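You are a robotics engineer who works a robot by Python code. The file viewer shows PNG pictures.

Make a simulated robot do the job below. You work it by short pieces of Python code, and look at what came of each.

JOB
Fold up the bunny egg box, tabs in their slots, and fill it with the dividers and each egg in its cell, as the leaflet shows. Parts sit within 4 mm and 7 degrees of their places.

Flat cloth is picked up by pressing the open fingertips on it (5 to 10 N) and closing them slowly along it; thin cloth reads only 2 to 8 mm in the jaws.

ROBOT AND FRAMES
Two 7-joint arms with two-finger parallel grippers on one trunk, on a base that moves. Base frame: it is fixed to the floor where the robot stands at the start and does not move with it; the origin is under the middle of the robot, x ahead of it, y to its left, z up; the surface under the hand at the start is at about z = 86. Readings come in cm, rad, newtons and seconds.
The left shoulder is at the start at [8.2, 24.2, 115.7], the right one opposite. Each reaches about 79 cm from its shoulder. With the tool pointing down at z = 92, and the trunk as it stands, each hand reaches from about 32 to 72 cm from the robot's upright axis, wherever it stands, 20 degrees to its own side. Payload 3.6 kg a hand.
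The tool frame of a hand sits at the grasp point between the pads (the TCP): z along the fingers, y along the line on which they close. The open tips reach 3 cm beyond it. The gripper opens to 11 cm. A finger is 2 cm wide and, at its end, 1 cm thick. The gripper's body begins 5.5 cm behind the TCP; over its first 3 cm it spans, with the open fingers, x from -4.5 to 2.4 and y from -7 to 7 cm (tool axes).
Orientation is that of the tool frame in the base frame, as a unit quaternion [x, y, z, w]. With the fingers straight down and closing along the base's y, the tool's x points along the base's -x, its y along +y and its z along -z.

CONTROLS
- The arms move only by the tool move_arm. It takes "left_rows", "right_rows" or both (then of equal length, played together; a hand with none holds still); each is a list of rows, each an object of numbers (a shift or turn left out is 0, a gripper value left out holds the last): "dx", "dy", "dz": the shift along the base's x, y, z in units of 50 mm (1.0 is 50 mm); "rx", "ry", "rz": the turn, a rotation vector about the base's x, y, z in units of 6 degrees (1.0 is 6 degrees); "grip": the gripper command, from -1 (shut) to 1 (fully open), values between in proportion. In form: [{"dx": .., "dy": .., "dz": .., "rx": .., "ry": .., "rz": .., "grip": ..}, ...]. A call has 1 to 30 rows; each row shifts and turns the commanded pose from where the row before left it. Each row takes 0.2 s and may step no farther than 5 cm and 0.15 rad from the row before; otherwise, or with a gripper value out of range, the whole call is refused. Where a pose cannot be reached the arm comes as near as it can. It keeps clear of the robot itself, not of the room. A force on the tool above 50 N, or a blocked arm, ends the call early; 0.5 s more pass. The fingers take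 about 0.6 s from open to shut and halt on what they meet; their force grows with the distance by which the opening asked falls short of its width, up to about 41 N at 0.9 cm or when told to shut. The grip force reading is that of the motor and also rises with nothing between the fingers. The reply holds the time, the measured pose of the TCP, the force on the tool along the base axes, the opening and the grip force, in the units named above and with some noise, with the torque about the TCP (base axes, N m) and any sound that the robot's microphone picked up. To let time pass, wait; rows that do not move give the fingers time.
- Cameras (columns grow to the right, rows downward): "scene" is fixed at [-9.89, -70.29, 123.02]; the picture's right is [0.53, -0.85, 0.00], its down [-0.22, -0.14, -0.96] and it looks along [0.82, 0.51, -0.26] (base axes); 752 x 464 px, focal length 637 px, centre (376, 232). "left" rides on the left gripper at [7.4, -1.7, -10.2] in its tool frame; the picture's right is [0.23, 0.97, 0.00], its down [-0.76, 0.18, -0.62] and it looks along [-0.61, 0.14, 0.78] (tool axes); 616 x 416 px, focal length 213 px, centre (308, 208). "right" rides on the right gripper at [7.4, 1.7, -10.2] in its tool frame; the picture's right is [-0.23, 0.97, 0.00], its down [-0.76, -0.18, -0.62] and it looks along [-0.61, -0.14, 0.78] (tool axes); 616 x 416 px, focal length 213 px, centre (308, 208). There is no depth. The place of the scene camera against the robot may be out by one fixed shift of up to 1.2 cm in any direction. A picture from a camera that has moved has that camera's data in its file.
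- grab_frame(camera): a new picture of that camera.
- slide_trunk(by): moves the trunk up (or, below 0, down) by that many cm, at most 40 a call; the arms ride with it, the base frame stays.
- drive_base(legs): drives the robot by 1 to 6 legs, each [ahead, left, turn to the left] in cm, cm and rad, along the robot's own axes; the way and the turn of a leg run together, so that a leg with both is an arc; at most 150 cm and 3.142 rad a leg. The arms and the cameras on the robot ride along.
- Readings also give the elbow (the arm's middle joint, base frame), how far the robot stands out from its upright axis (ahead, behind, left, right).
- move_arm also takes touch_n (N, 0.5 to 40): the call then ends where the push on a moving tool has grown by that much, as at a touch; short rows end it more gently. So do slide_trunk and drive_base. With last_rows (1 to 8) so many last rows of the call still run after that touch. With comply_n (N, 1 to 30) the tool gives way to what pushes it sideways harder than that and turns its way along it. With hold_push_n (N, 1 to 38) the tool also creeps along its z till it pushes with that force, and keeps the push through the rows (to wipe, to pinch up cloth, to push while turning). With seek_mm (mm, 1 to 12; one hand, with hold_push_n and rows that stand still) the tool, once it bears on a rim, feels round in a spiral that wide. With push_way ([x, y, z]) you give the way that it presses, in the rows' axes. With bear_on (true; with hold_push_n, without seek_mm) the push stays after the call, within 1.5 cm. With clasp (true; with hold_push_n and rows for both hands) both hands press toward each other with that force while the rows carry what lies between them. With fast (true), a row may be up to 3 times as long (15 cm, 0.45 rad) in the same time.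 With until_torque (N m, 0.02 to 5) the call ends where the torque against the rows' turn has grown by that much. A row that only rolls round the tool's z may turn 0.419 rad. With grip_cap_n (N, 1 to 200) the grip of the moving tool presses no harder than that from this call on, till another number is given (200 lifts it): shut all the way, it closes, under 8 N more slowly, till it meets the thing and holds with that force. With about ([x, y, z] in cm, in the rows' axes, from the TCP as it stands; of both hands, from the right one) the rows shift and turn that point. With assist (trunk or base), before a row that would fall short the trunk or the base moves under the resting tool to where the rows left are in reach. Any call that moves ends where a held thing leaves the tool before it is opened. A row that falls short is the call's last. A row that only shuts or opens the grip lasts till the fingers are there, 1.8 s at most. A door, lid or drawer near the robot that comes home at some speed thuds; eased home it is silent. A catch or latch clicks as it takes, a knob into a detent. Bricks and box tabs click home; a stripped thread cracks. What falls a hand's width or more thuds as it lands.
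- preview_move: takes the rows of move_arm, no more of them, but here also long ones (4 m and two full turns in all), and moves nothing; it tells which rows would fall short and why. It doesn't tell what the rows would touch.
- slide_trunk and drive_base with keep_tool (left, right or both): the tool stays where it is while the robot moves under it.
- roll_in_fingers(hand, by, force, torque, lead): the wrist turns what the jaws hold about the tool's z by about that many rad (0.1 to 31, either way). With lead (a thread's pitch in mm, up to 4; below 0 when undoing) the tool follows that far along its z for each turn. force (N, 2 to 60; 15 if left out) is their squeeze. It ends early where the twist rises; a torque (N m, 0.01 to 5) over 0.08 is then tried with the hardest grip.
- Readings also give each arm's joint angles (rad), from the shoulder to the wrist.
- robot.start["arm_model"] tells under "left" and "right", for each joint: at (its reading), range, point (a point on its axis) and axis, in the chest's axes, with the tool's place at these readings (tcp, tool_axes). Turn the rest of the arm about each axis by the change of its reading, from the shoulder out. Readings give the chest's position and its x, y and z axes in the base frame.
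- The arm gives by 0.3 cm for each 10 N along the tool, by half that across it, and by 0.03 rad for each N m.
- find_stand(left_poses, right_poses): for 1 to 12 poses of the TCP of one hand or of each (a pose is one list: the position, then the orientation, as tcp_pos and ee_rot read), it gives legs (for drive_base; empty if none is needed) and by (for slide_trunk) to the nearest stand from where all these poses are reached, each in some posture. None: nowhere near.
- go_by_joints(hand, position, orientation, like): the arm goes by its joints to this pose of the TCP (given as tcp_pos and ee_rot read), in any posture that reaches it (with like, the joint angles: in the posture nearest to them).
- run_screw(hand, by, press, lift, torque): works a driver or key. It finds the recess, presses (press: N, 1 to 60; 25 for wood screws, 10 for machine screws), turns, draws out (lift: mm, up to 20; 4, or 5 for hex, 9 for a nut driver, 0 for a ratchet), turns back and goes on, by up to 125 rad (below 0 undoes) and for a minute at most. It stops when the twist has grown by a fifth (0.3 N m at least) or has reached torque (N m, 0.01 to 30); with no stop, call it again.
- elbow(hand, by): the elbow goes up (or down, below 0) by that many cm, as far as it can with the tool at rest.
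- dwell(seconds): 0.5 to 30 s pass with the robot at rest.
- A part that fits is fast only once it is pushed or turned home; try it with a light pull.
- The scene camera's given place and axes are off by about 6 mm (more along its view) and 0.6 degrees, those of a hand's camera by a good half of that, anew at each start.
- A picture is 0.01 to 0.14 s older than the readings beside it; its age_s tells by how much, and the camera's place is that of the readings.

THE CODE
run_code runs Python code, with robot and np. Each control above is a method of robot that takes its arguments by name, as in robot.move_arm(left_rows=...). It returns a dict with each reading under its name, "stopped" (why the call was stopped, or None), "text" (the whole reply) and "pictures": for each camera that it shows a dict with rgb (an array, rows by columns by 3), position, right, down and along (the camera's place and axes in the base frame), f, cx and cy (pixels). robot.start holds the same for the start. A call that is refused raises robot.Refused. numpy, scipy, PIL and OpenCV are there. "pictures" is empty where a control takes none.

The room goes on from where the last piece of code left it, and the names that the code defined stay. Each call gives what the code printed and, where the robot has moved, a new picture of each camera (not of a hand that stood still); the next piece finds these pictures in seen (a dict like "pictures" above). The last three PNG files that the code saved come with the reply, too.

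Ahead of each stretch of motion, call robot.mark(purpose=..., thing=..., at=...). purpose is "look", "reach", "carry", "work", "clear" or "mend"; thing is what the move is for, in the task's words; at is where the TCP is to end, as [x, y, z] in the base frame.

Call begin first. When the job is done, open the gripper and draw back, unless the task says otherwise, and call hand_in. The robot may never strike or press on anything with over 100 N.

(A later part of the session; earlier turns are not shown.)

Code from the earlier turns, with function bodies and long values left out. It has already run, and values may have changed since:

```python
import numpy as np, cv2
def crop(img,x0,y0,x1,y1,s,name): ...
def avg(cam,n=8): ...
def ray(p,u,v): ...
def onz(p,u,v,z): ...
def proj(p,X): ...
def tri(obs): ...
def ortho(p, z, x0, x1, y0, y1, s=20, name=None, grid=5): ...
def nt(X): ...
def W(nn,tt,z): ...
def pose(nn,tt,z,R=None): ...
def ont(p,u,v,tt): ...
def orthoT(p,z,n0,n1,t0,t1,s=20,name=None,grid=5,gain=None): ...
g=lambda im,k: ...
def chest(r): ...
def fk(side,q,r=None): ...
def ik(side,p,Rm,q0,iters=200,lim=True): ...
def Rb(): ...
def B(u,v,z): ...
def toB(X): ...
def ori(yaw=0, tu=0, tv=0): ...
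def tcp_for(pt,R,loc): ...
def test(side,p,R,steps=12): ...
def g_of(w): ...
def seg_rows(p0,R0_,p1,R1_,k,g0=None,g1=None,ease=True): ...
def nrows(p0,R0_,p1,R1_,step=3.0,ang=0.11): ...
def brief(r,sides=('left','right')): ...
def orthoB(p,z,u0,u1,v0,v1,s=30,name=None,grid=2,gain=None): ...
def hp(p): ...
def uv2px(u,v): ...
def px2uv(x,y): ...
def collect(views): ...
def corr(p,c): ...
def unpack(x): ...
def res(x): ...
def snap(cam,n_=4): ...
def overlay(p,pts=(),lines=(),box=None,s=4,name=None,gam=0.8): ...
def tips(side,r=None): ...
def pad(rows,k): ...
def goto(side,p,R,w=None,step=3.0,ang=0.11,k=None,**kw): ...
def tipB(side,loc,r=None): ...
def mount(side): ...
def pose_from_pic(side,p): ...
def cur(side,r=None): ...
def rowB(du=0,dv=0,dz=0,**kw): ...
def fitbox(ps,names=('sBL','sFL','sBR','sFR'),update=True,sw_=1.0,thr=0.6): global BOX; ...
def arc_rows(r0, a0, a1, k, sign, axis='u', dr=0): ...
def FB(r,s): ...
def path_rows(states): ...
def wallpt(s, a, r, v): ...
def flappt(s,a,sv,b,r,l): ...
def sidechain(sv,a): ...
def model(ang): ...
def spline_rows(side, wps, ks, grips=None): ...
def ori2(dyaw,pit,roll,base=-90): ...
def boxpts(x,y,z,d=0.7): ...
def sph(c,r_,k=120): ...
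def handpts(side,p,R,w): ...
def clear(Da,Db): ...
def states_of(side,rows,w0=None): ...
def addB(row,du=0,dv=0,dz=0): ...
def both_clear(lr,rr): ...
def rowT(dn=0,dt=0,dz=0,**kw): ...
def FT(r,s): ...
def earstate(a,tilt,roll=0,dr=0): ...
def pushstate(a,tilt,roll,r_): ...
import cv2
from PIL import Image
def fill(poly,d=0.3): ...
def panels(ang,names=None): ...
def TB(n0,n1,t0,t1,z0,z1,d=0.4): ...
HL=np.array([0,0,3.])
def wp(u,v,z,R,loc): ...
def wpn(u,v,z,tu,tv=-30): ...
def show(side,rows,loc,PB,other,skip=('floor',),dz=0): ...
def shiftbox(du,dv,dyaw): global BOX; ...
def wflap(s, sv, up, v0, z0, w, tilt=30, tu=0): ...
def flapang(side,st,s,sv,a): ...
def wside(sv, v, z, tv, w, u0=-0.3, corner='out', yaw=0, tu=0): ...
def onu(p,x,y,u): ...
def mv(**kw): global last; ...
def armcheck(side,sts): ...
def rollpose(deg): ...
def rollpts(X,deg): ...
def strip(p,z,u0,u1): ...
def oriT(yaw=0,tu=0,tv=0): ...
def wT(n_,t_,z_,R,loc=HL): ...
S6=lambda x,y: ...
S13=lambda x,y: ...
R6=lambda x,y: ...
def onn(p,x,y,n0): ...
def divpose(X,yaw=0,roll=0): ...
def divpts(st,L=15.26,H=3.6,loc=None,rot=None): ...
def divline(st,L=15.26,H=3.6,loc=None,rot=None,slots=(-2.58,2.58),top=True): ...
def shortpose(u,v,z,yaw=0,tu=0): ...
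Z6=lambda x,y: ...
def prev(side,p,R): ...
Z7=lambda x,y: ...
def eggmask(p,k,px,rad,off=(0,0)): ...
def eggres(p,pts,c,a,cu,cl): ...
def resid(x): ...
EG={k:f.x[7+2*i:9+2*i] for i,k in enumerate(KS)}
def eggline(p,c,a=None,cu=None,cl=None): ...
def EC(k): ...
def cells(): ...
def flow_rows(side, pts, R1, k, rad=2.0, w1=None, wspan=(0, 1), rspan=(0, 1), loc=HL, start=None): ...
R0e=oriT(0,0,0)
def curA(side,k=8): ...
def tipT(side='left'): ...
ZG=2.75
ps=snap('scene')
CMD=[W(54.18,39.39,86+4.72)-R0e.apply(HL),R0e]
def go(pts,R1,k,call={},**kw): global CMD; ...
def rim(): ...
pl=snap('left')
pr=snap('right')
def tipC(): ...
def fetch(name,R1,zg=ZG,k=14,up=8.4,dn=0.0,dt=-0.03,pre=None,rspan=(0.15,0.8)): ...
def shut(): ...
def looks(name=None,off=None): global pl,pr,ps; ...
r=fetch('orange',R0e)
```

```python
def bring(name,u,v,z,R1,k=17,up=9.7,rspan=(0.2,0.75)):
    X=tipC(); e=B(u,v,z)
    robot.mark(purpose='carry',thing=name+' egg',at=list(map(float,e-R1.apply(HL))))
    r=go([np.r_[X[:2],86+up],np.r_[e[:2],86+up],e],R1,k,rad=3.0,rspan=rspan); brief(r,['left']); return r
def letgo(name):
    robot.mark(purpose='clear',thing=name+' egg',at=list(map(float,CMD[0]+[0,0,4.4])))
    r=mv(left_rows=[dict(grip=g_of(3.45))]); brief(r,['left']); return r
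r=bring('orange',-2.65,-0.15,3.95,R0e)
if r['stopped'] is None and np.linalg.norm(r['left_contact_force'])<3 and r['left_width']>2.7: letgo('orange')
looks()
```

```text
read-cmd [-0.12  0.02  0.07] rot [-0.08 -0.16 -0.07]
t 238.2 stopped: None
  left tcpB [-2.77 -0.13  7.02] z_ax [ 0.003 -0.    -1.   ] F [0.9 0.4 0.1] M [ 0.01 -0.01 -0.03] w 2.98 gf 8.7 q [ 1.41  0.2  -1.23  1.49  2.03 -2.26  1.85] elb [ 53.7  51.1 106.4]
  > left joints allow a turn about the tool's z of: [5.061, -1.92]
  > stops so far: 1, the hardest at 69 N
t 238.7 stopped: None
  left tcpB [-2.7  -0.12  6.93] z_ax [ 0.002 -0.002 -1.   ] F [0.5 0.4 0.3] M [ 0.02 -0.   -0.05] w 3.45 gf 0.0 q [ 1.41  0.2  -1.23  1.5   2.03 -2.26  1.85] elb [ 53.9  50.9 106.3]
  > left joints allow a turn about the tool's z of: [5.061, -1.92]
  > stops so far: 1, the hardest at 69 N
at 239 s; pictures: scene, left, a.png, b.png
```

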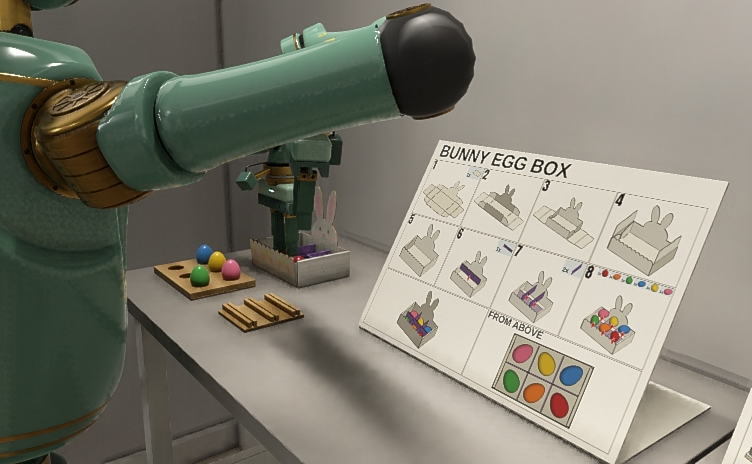

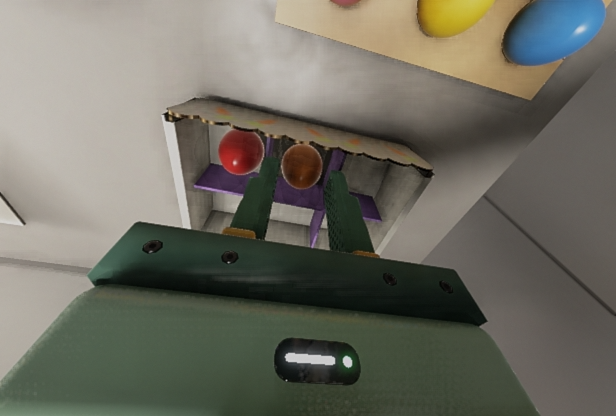

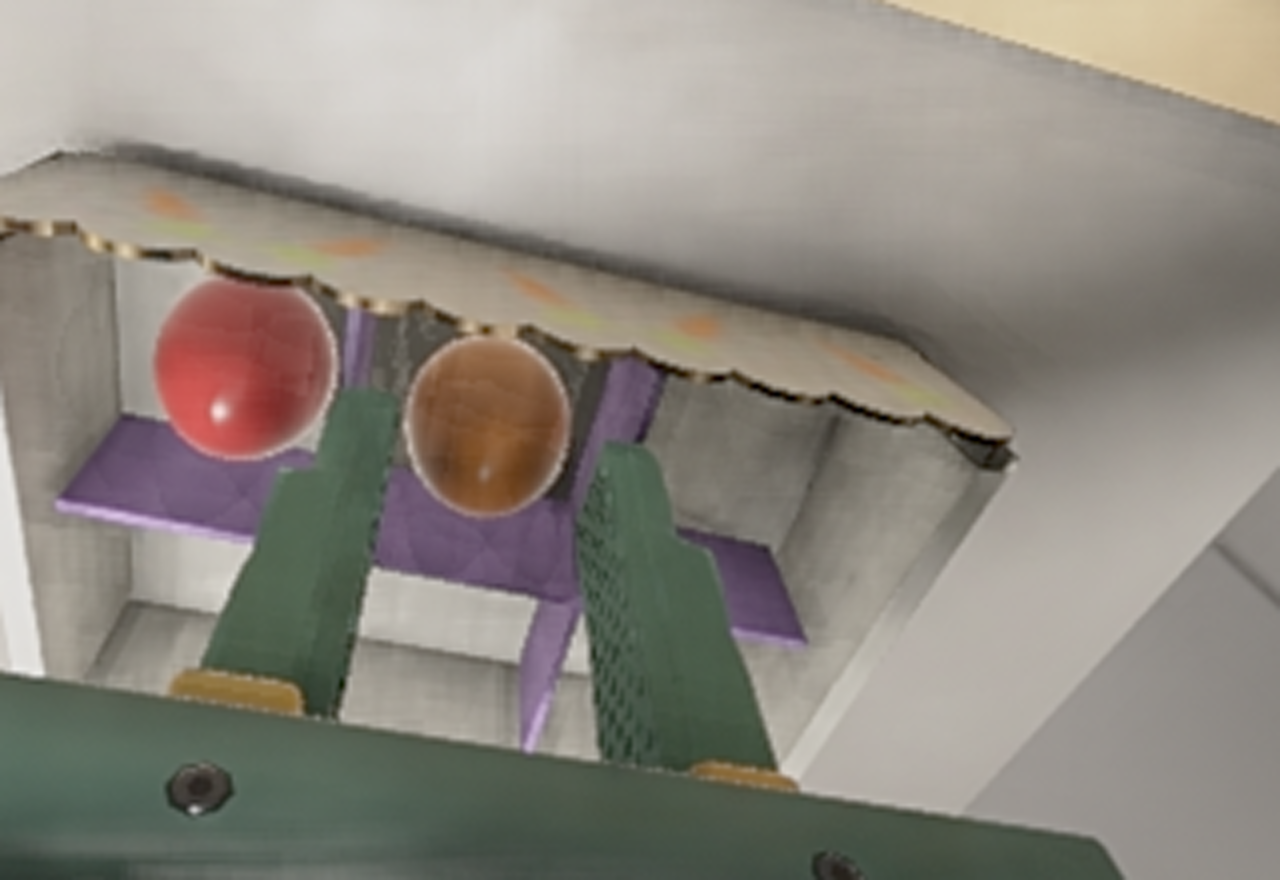

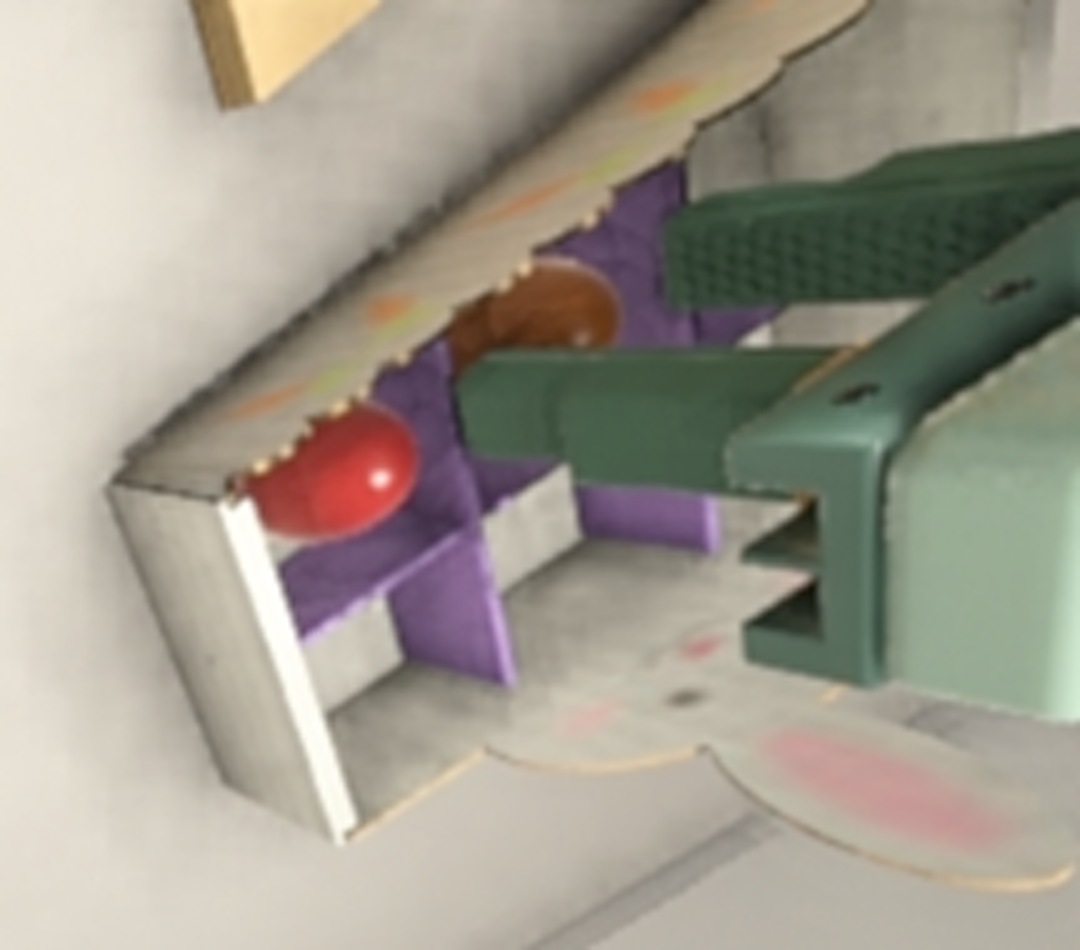

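```python
ps=snap('scene',8)
overlay(ps,[],[],(480,255,690,440),6,'a.png')
src=np.float32([[515,333.5],[594.5,366.5],[569.5,429],[491.5,387]]); dst=np.float32([[60,60],[60+17.0*50,60],[60+17*50,60+10.9*50],[60,60+10.9*50]])
Hm=cv2.getPerspectiveTransform(src-0.5,dst); im=cv2.warpPerspective(ps.get('rgbf',ps['rgb']).astype(np.float32),Hm,(970,670),flags=cv2.INTER_CUBIC)
Image.fromarray(np.clip(im,0,255).astype(np.uint8)).save('b.png')
overlay(pl,[],[eggline(pl,B(-2.7,-4.8,1.85)),eggline(pl,B(-2.65,-0.15,1.85))]+cells(),(150,80,450,260),4,'c.png',gam=.6)
```

```text
at 239 s; pictures: a.png, b.png, c.png
```

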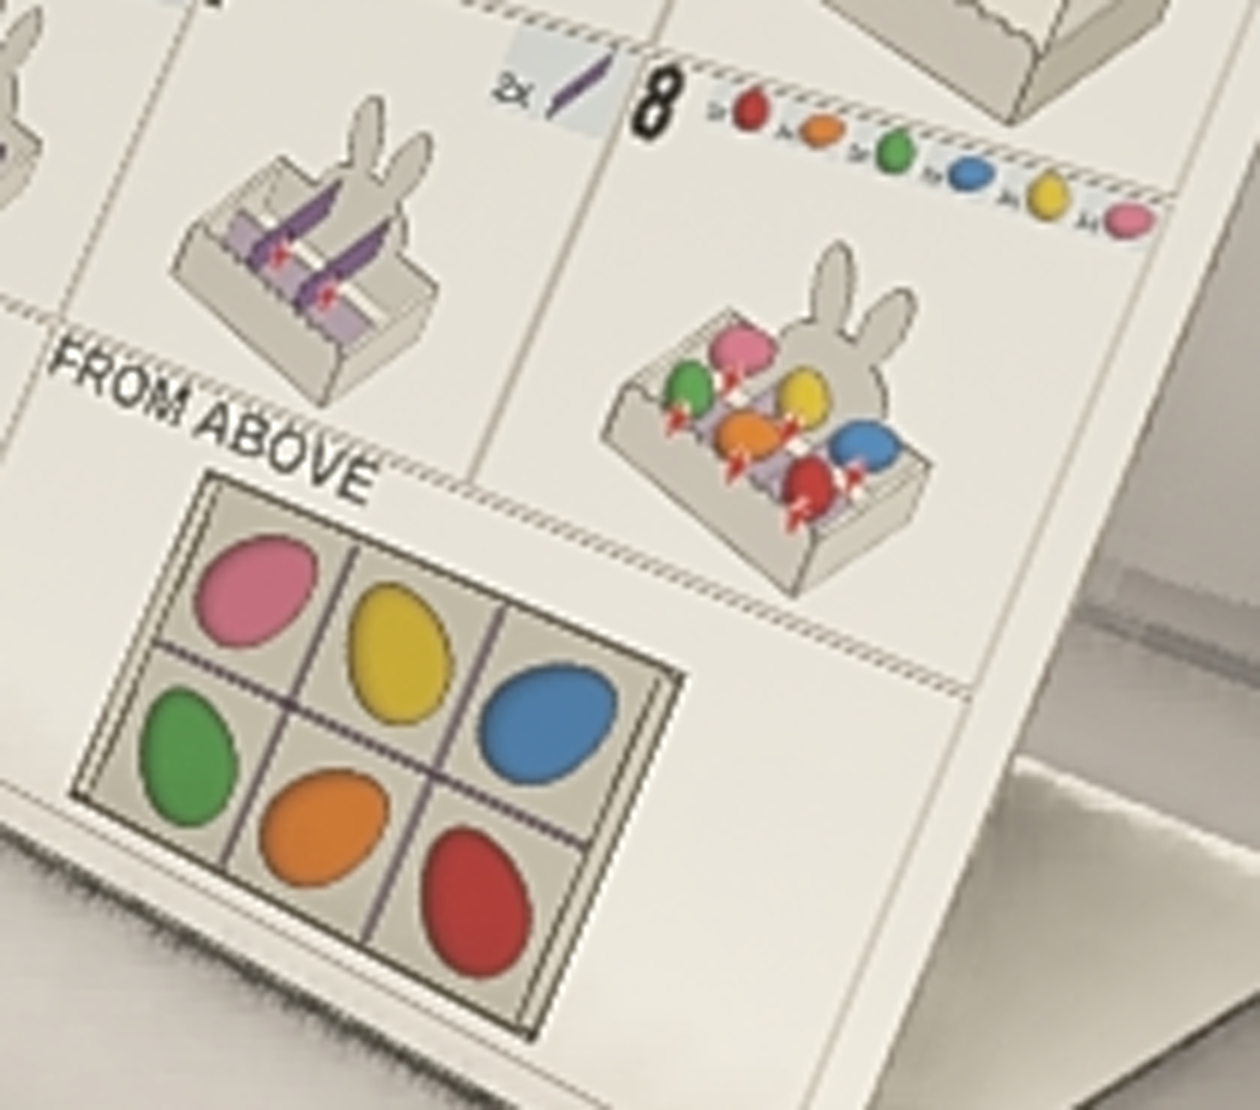

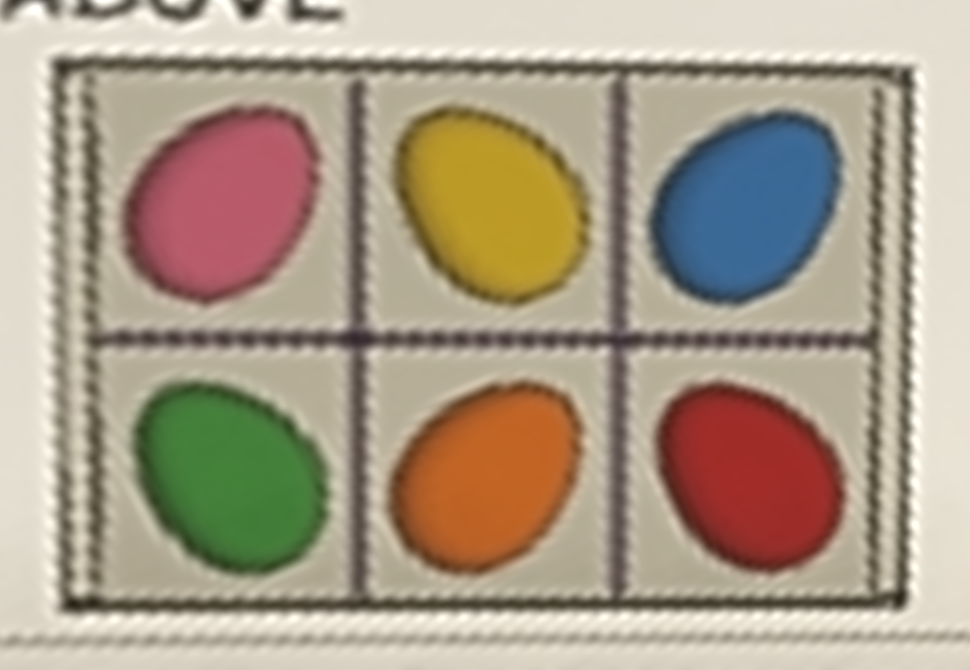

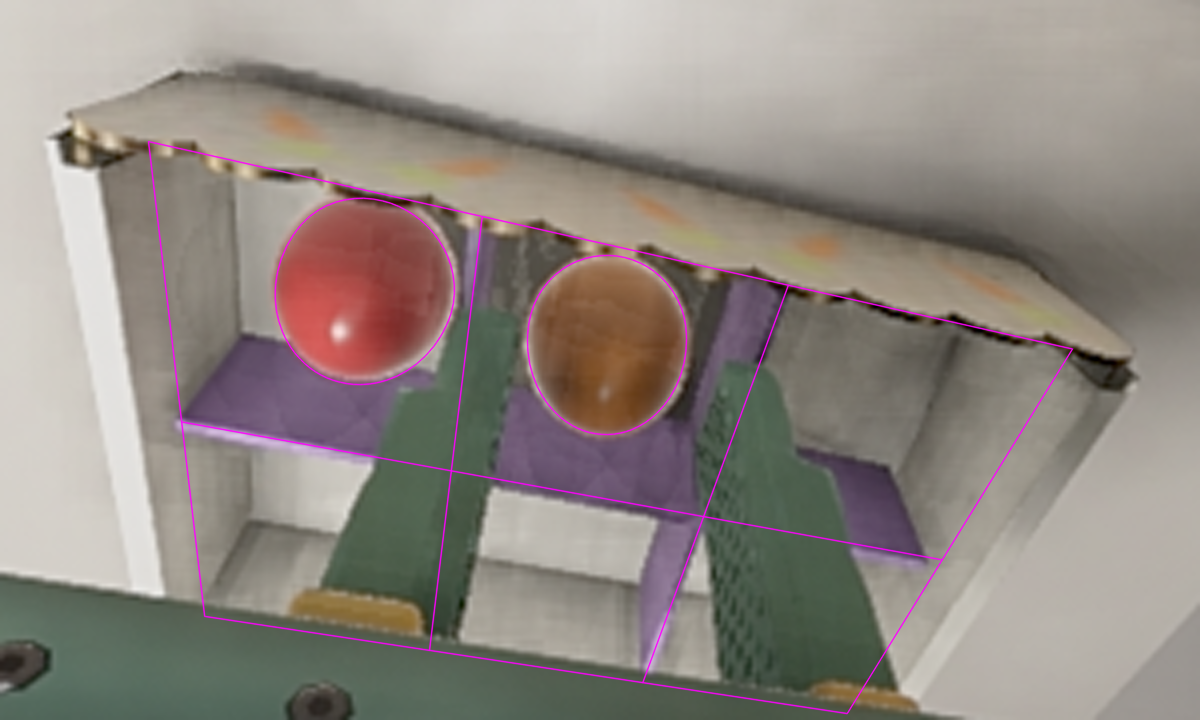

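```python
r=fetch('green',R0e)
if r['stopped'] is None and np.linalg.norm(r['left_contact_force'])<3: shut()
looks('green')
```

```text
read-cmd [-0.08 -0.03 -0.02] rot [-0.26 -0.07 -0.09]
t 241.9 stopped: None
  left tcpB [-19.43  -0.1    5.73] z_ax [ 0.003 -0.004 -1.   ] F [-0.2  0.2 -0.2] M [ 0.04 -0.02 -0.02] w 4.17 gf 0.1 q [ 1.41  0.39 -1.42  2.19  2.09 -2.19  2.35] elb [ 51.3  56.4 106. ]
  > left joints allow a turn about the tool's z of: [5.76, -0.698]
  > stops so far: 1, the hardest at 69 N
t 243.0 stopped: None
  left tcpB [-19.41  -0.11   5.75] z_ax [ 0.001 -0.004 -1.   ] F [-0.2  0.2  1.8] M [ 0.01 -0.03 -0.02] w 2.97 gf 5.2 q [ 1.41  0.39 -1.42  2.19  2.09 -2.19  2.35] elb [ 51.2  56.5 106.4]
  > left joints allow a turn about the tool's z of: [5.76, -0.698]
  > stops so far: 1, the hardest at 69 N
at 243 s; pictures: scene, left, a.png, b.png
```

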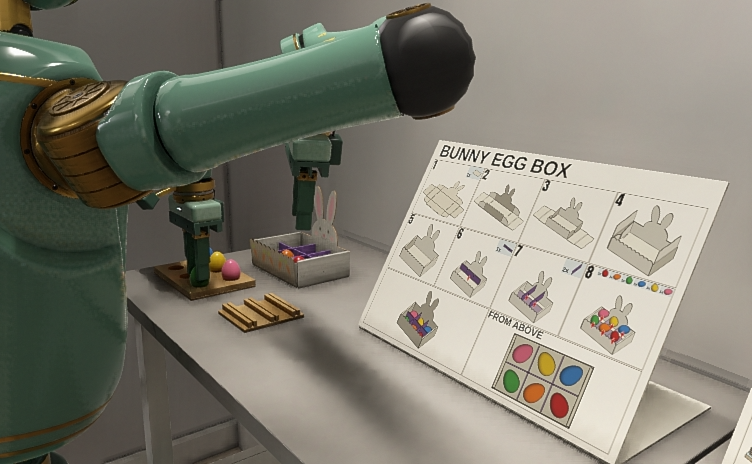

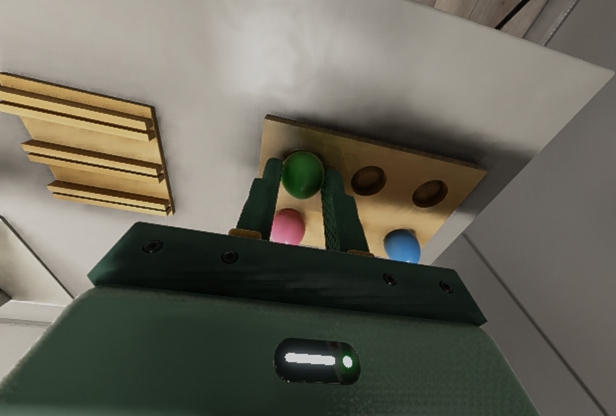

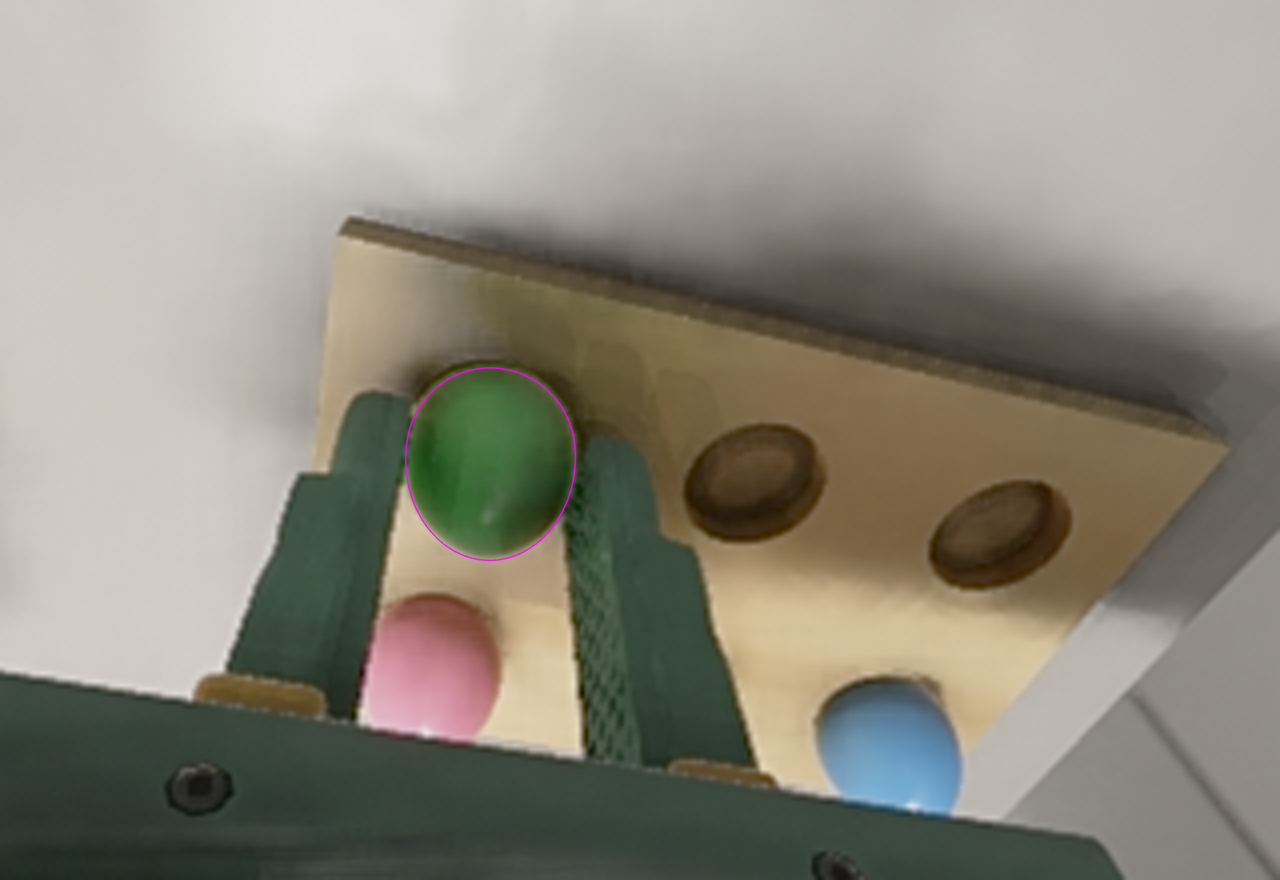

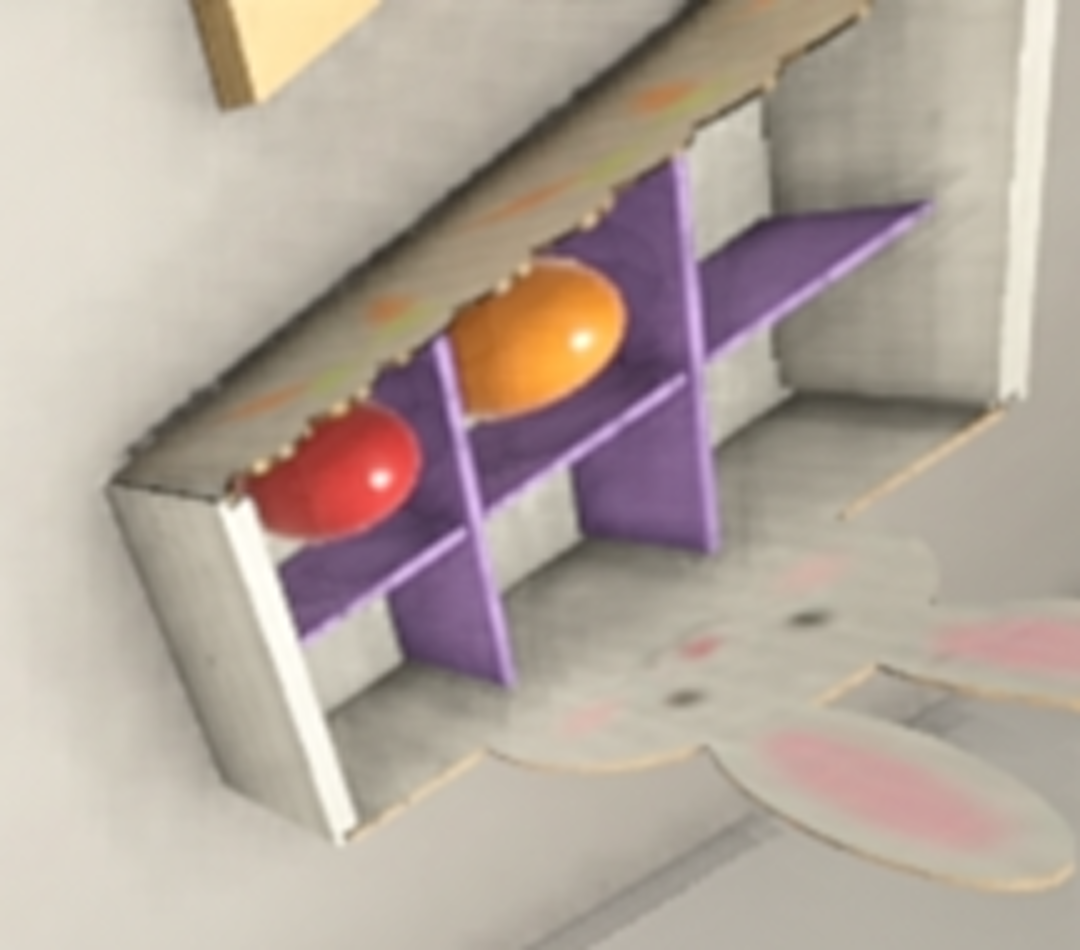

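```python
r=bring('green',-2.65,4.7,3.95,R0e)
if r['stopped'] is None and np.linalg.norm(r['left_contact_force'])<3 and r['left_width']>2.7: letgo('green')
looks()
```

```text
read-cmd [0.   0.   0.02] rot [-0.12  0.04 -0.18]
t 246.9 stopped: None
  left tcpB [-2.65  4.71  6.97] z_ax [-0.    -0.002 -1.   ] F [ 1.2  0.2 -0.5] M [-0.03 -0.02 -0.01] w 2.97 gf 4.6 q [ 1.38  0.31 -1.18  1.56  2.05 -2.29  1.8 ] elb [ 52.3  54.2 105.9]
  > left joints allow a turn about the tool's z of: [5.061, -1.92]
  > stops so far: 1, the hardest at 69 N
t 247.2 stopped: None
  left tcpB [-2.69  4.67  7.05] z_ax [-0.001 -0.003 -1.   ] F [-0.2  1.1  0. ] M [0. 0. 0.] w 3.49 gf 0.1 q [ 1.38  0.31 -1.18  1.56  2.05 -2.29  1.8 ] elb [ 52.3  54.2 105.9]
  > left joints allow a turn about the tool's z of: [5.061, -1.92]
  > stops so far: 1, the hardest at 69 N
at 247 s; pictures: scene, left, a.png, b.png
```

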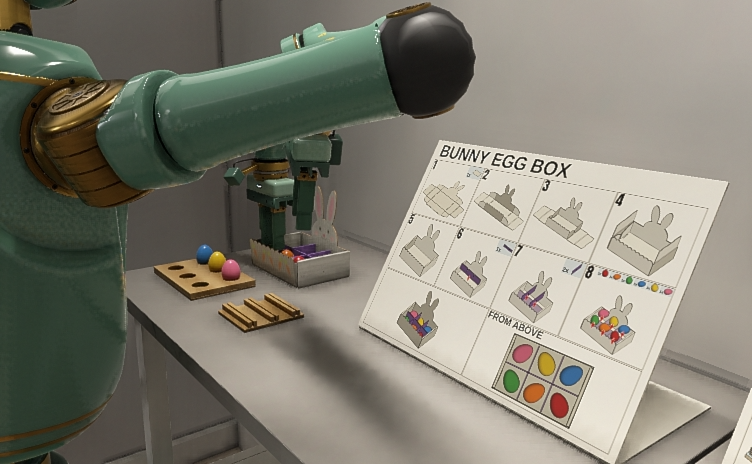

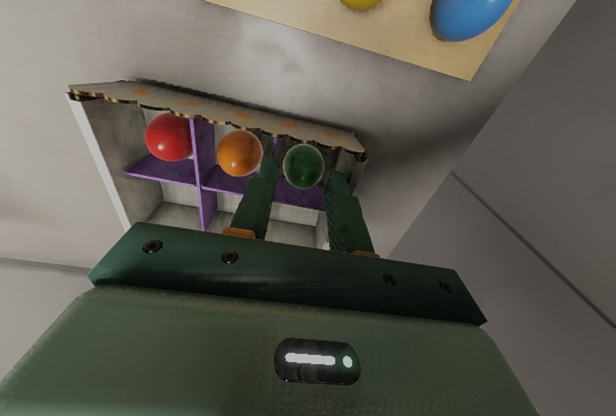

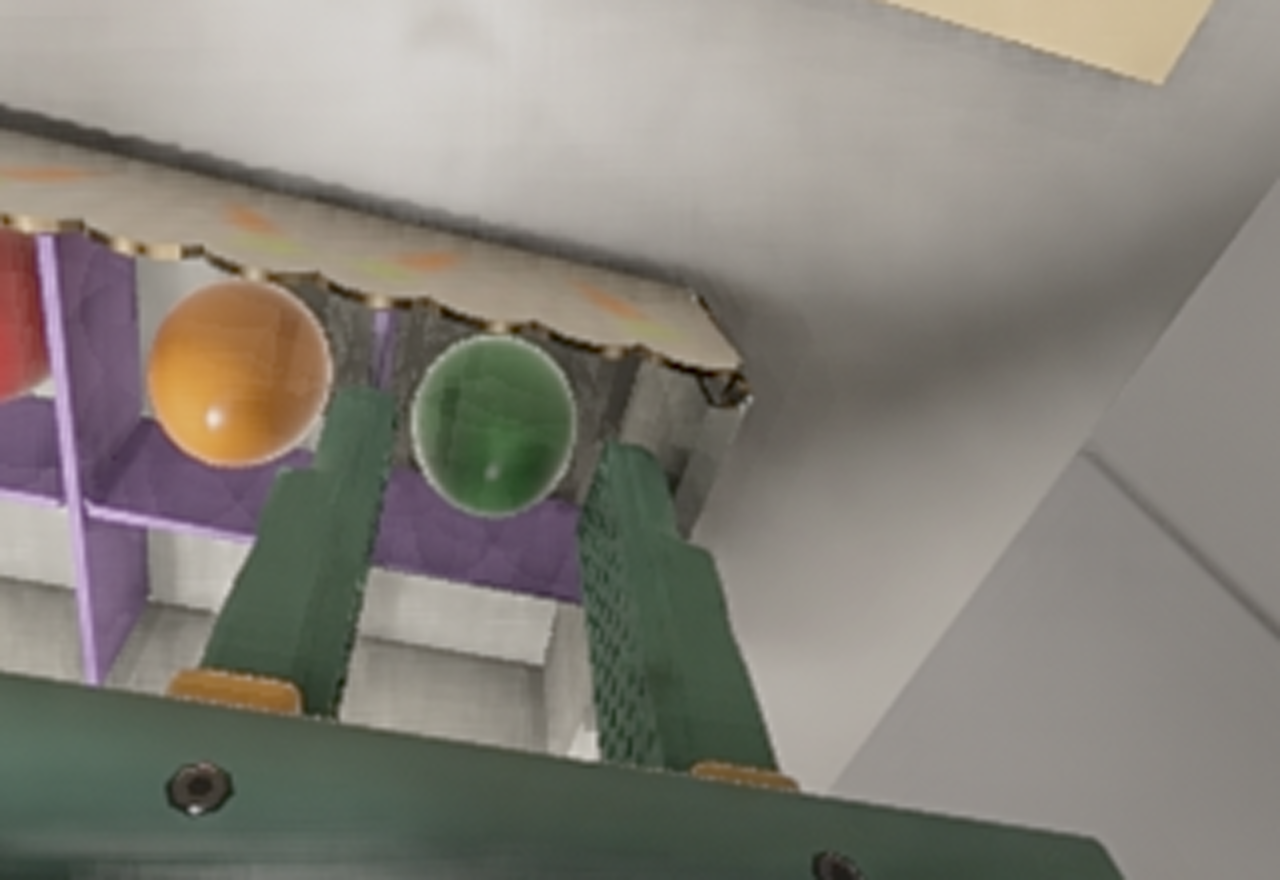

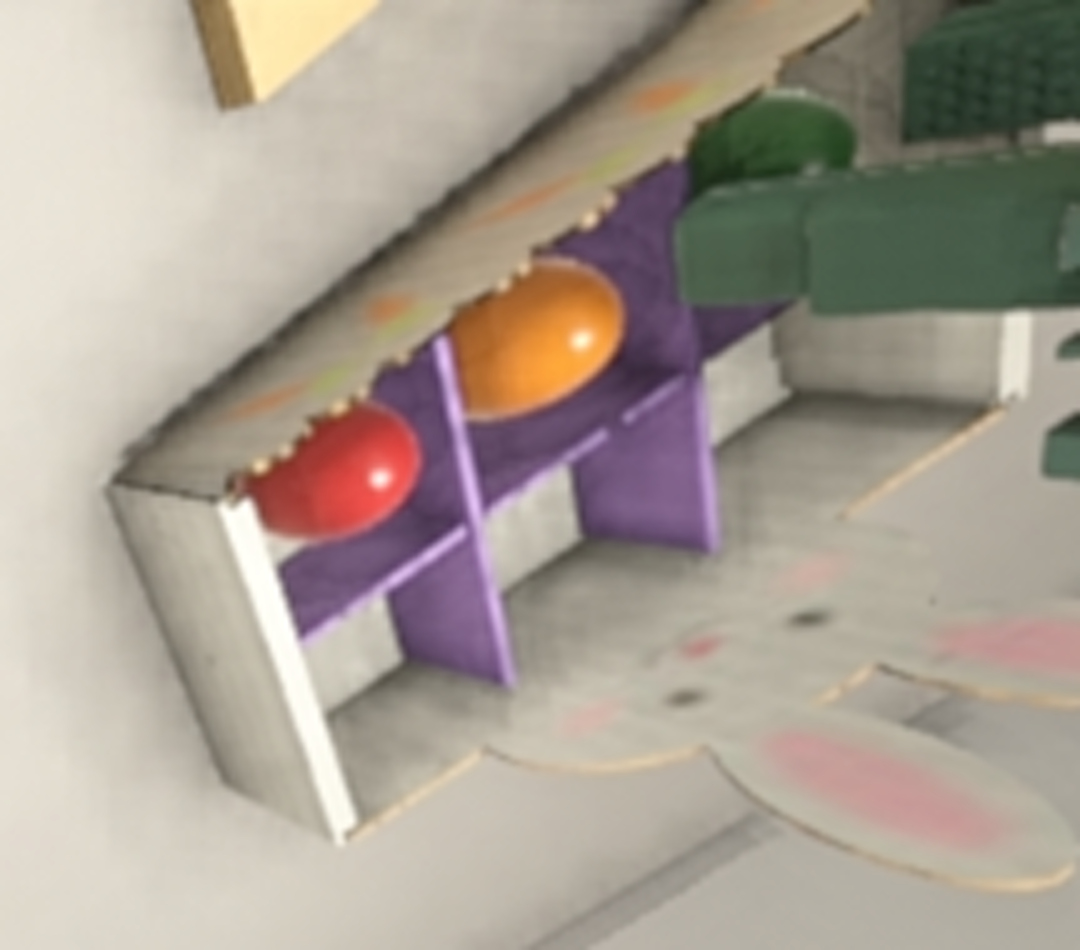

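```python
R1e=oriT(0,-15,0)
print(np.round(Rb().inv().apply(R1e.apply([0,0,1])),3))
pR,RR=cur('right')
for nm,v in(('blue',-4.95),('yellow',-0.15),('pink',4.7)):
    p=tcp_for(B(2.45,v,4.2),R1e,HL); H=handpts('left',p,R1e,3.45); X=np.array([toB(x) for x in np.vstack(list(H.values()))]); X=X[X[:,2]<15.5]
    print(nm,'gap to bunny',np.round((5.2+X[:,2]*0.03-X[:,0]).min(),2),clear(H,handpts('right',pR,RR,4))); test('left',p,R1e)
    test('left',tcp_for(W(EG[nm][0]-0.07,EG[nm][1],86+ZG),R1e,HL),R1e)
```

```text
[ 0.259 -0.    -0.966]
blue gap to bunny 1.01 (10.8, 'wrist', 'body')
left [ 1.34  0.05 -1.17  1.42  1.6  -2.13  1.74] err 0.000 elbow [ 54.   46.3 104.6] every row is in reach
left [ 1.16  0.74 -1.15  2.31  1.77 -2.2   1.98] err 0.000 elbow [ 42.8  65.1 103. ] every row is in reach
yellow gap to bunny 1.01 (15.1, 'wrist', 'body')
left [ 1.32  0.17 -1.13  1.51  1.63 -2.15  1.7 ] err 0.000 elbow [ 53.   50.2 104. ] every row is in reach
left [ 1.25  0.57 -1.28  2.26  1.79 -2.25  2.17] err 0.000 elbow [ 47.1  61.  103.3] every row is in reach
pink gap to bunny 1.01 (19.6, 'wrist', 'body')
left [ 1.29  0.29 -1.08  1.58  1.65 -2.15  1.64] err 0.000 elbow [ 51.6  53.7 103.5] every row is in reach
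left [ 1.32  0.38 -1.37  2.18  1.81 -2.27  2.31] err 0.000 elbow [ 50.7  56.2 103.9] every row is in reach
at 247 s; pictures: scene
```

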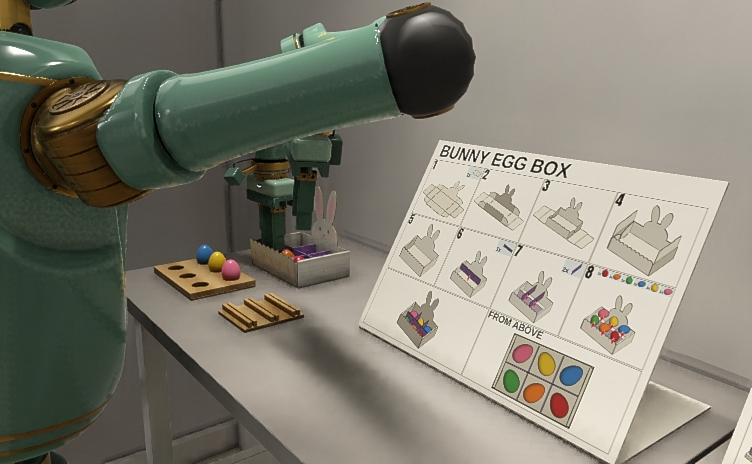

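```python
r=fetch('blue',R1e,k=13,dn=-0.07,rspan=(0.2,0.75))
if r['stopped'] is None and np.linalg.norm(r['left_contact_force'])<3: shut()
looks('blue')
ps=snap('scene'); overlay(ps,[],[],(130,180,370,320),5,'c.png')
```

```text
read-cmd [-0.06  0.05 -0.08] rot [ 0.12 -0.11  0.06]
t 250.3 stopped: None
  left tcpB [-14.58  11.1    5.57] z_ax [ 0.26   0.003 -0.966] F [-0.4  0.5  0. ] M [-0.02 -0.02  0.02] w 4.19 gf 0.0 q [ 1.16  0.74 -1.16  2.31  1.77 -2.19  1.99] elb [ 43.   64.8 103.2]
  > left joints allow a turn about the tool's z of: [5.236, -1.047]
  > stops so far: 1, the hardest at 69 N
t 251.4 stopped: None
  left tcpB [-14.56  11.08   5.61] z_ax [ 0.26   0.002 -0.966] F [1.5 0.1 2.4] M [-0.04 -0.05  0.  ] w 3.0 gf 4.8 q [ 1.16  0.74 -1.16  2.31  1.77 -2.19  1.99] elb [ 42.7  65.1 103.1]
  > left joints allow a turn about the tool's z of: [5.236, -1.047]
  > stops so far: 1, the hardest at 69 N
at 251 s; pictures: scene, left, a.png, b.png, c.png
```

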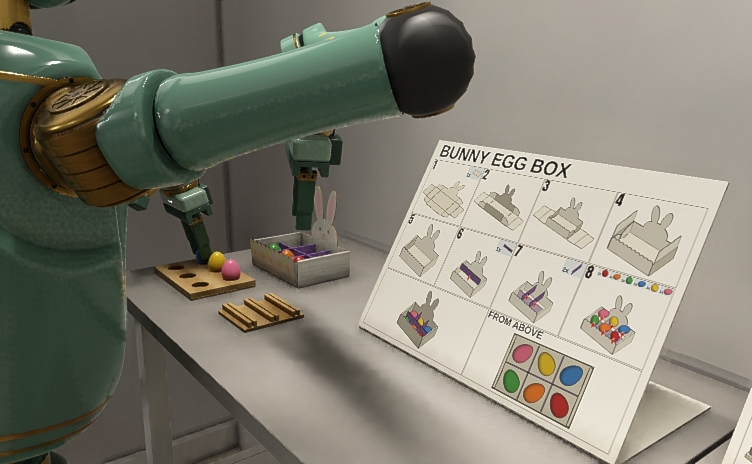

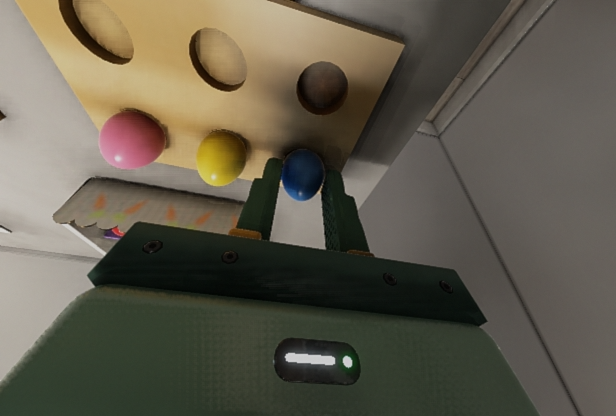

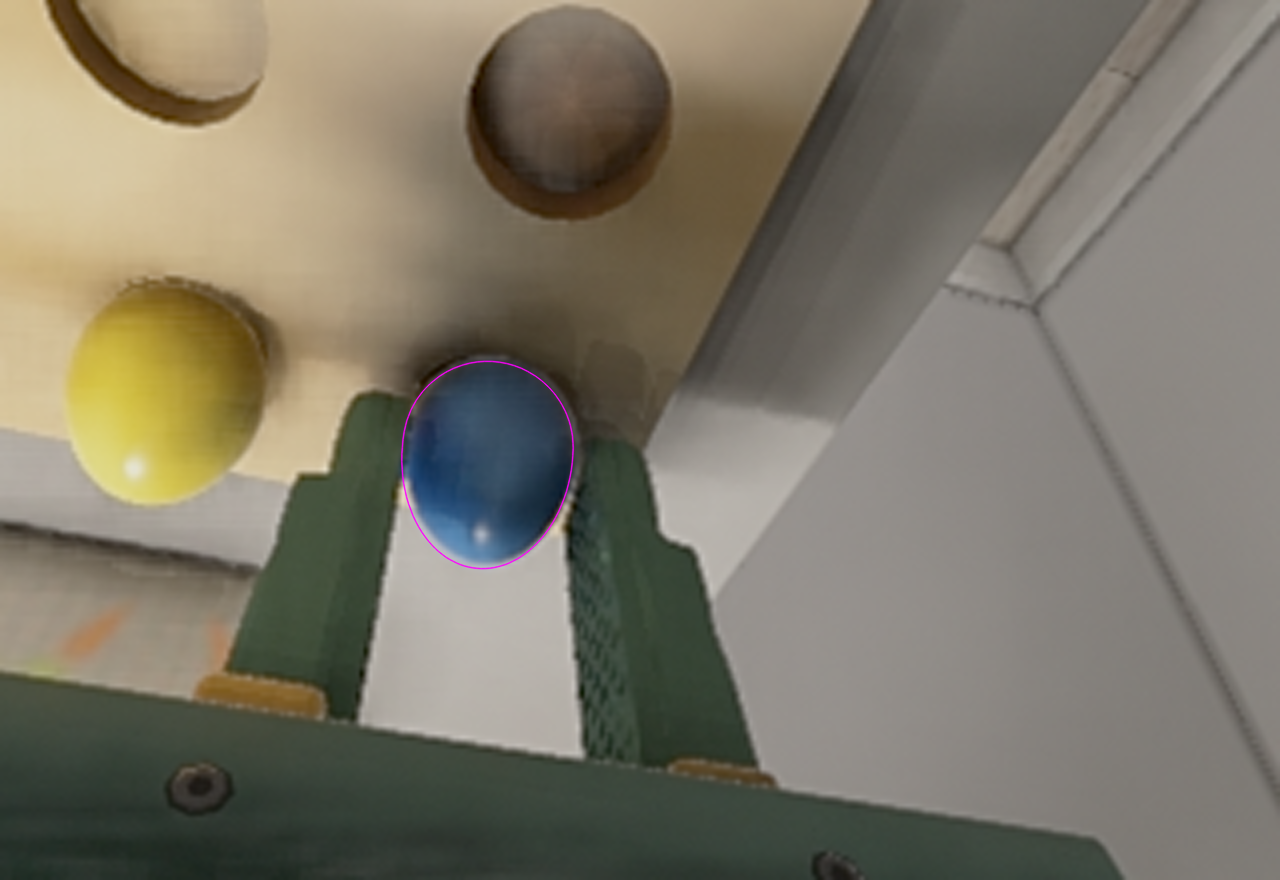

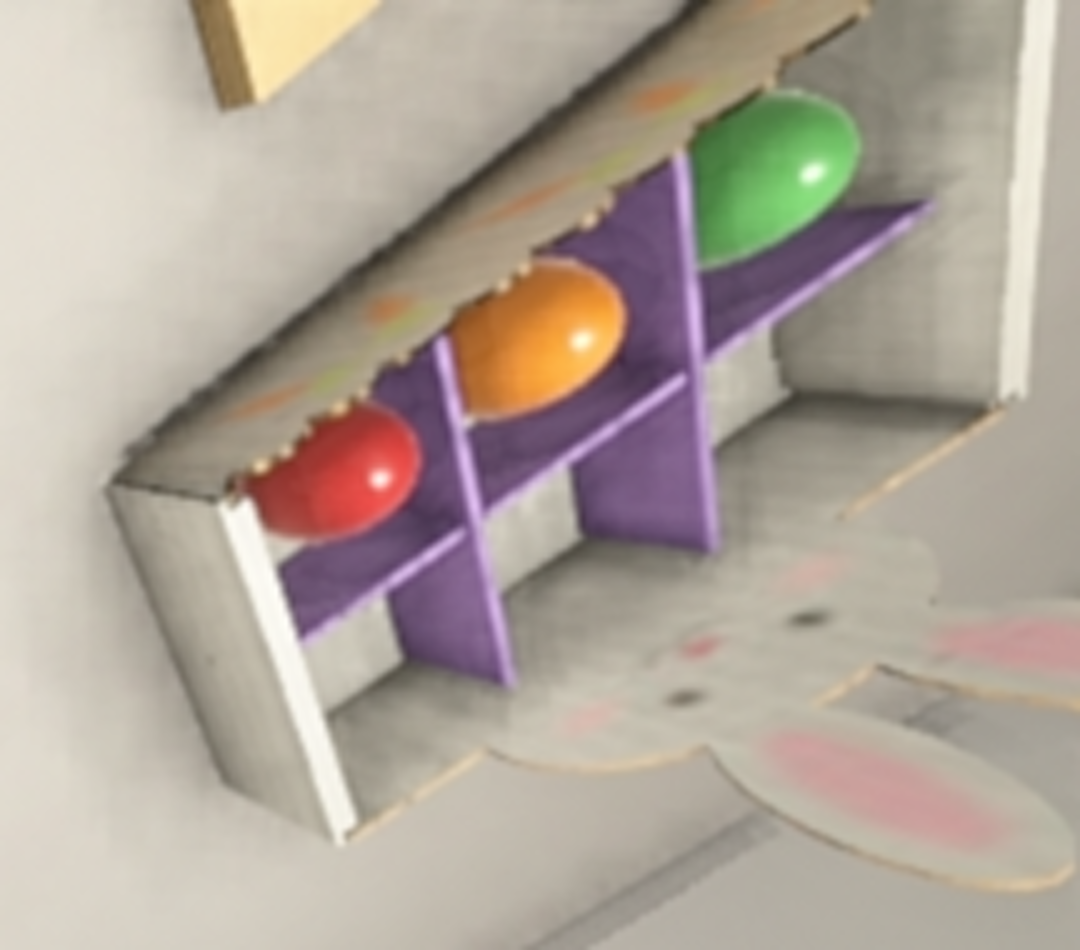

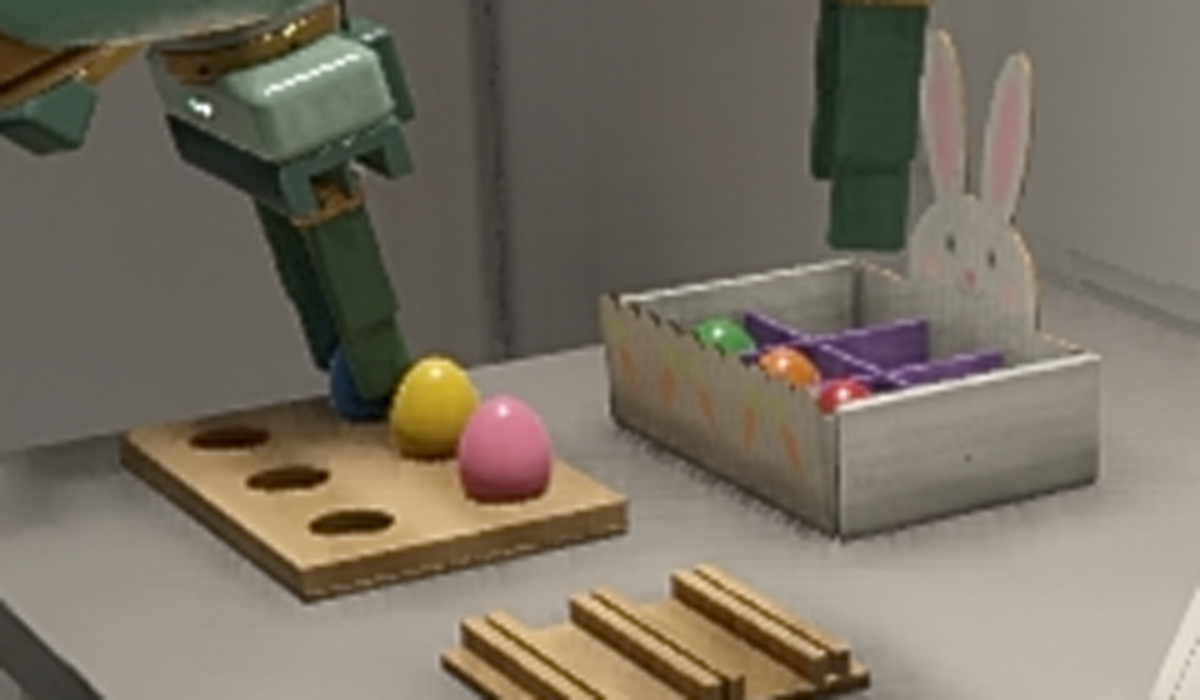

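```python
r=bring('blue',2.45,-4.95,4.2,R1e,k=18)
if r['stopped'] is None and np.linalg.norm(r['left_contact_force'])<3 and r['left_width']>2.7: letgo('blue')
looks()
```

```text
read-cmd [ 0.17 -0.05  0.05] rot [ 0.25 -0.02  0.02]
t 255.5 stopped: None
  left tcpB [ 1.84 -5.01  7.15] z_ax [ 0.258  0.004 -0.966] F [ 0.5  0.7 -0.5] M [-0.01  0.01  0.  ] w 3.0 gf 4.6 q [ 1.35  0.04 -1.16  1.42  1.61 -2.14  1.75] elb [ 53.8  46.4 104.6]
  > left joints allow a turn about the tool's z of: [4.712, -1.222]
  > stops so far: 1, the hardest at 69 N
t 256.0 stopped: None
  left tcpB [ 1.88 -4.98  7.1 ] z_ax [ 0.257  0.004 -0.966] F [-0.4  0.3 -0.2] M [ 0.02  0.02 -0.01] w 3.5 gf 0.1 q [ 1.35  0.04 -1.16  1.41  1.61 -2.14  1.74] elb [ 54.   46.2 104.5]
  > left joints allow a turn about the tool's z of: [4.712, -1.222]
  > stops so far: 1, the hardest at 69 N
at 256 s; pictures: scene, left, a.png, b.png
```

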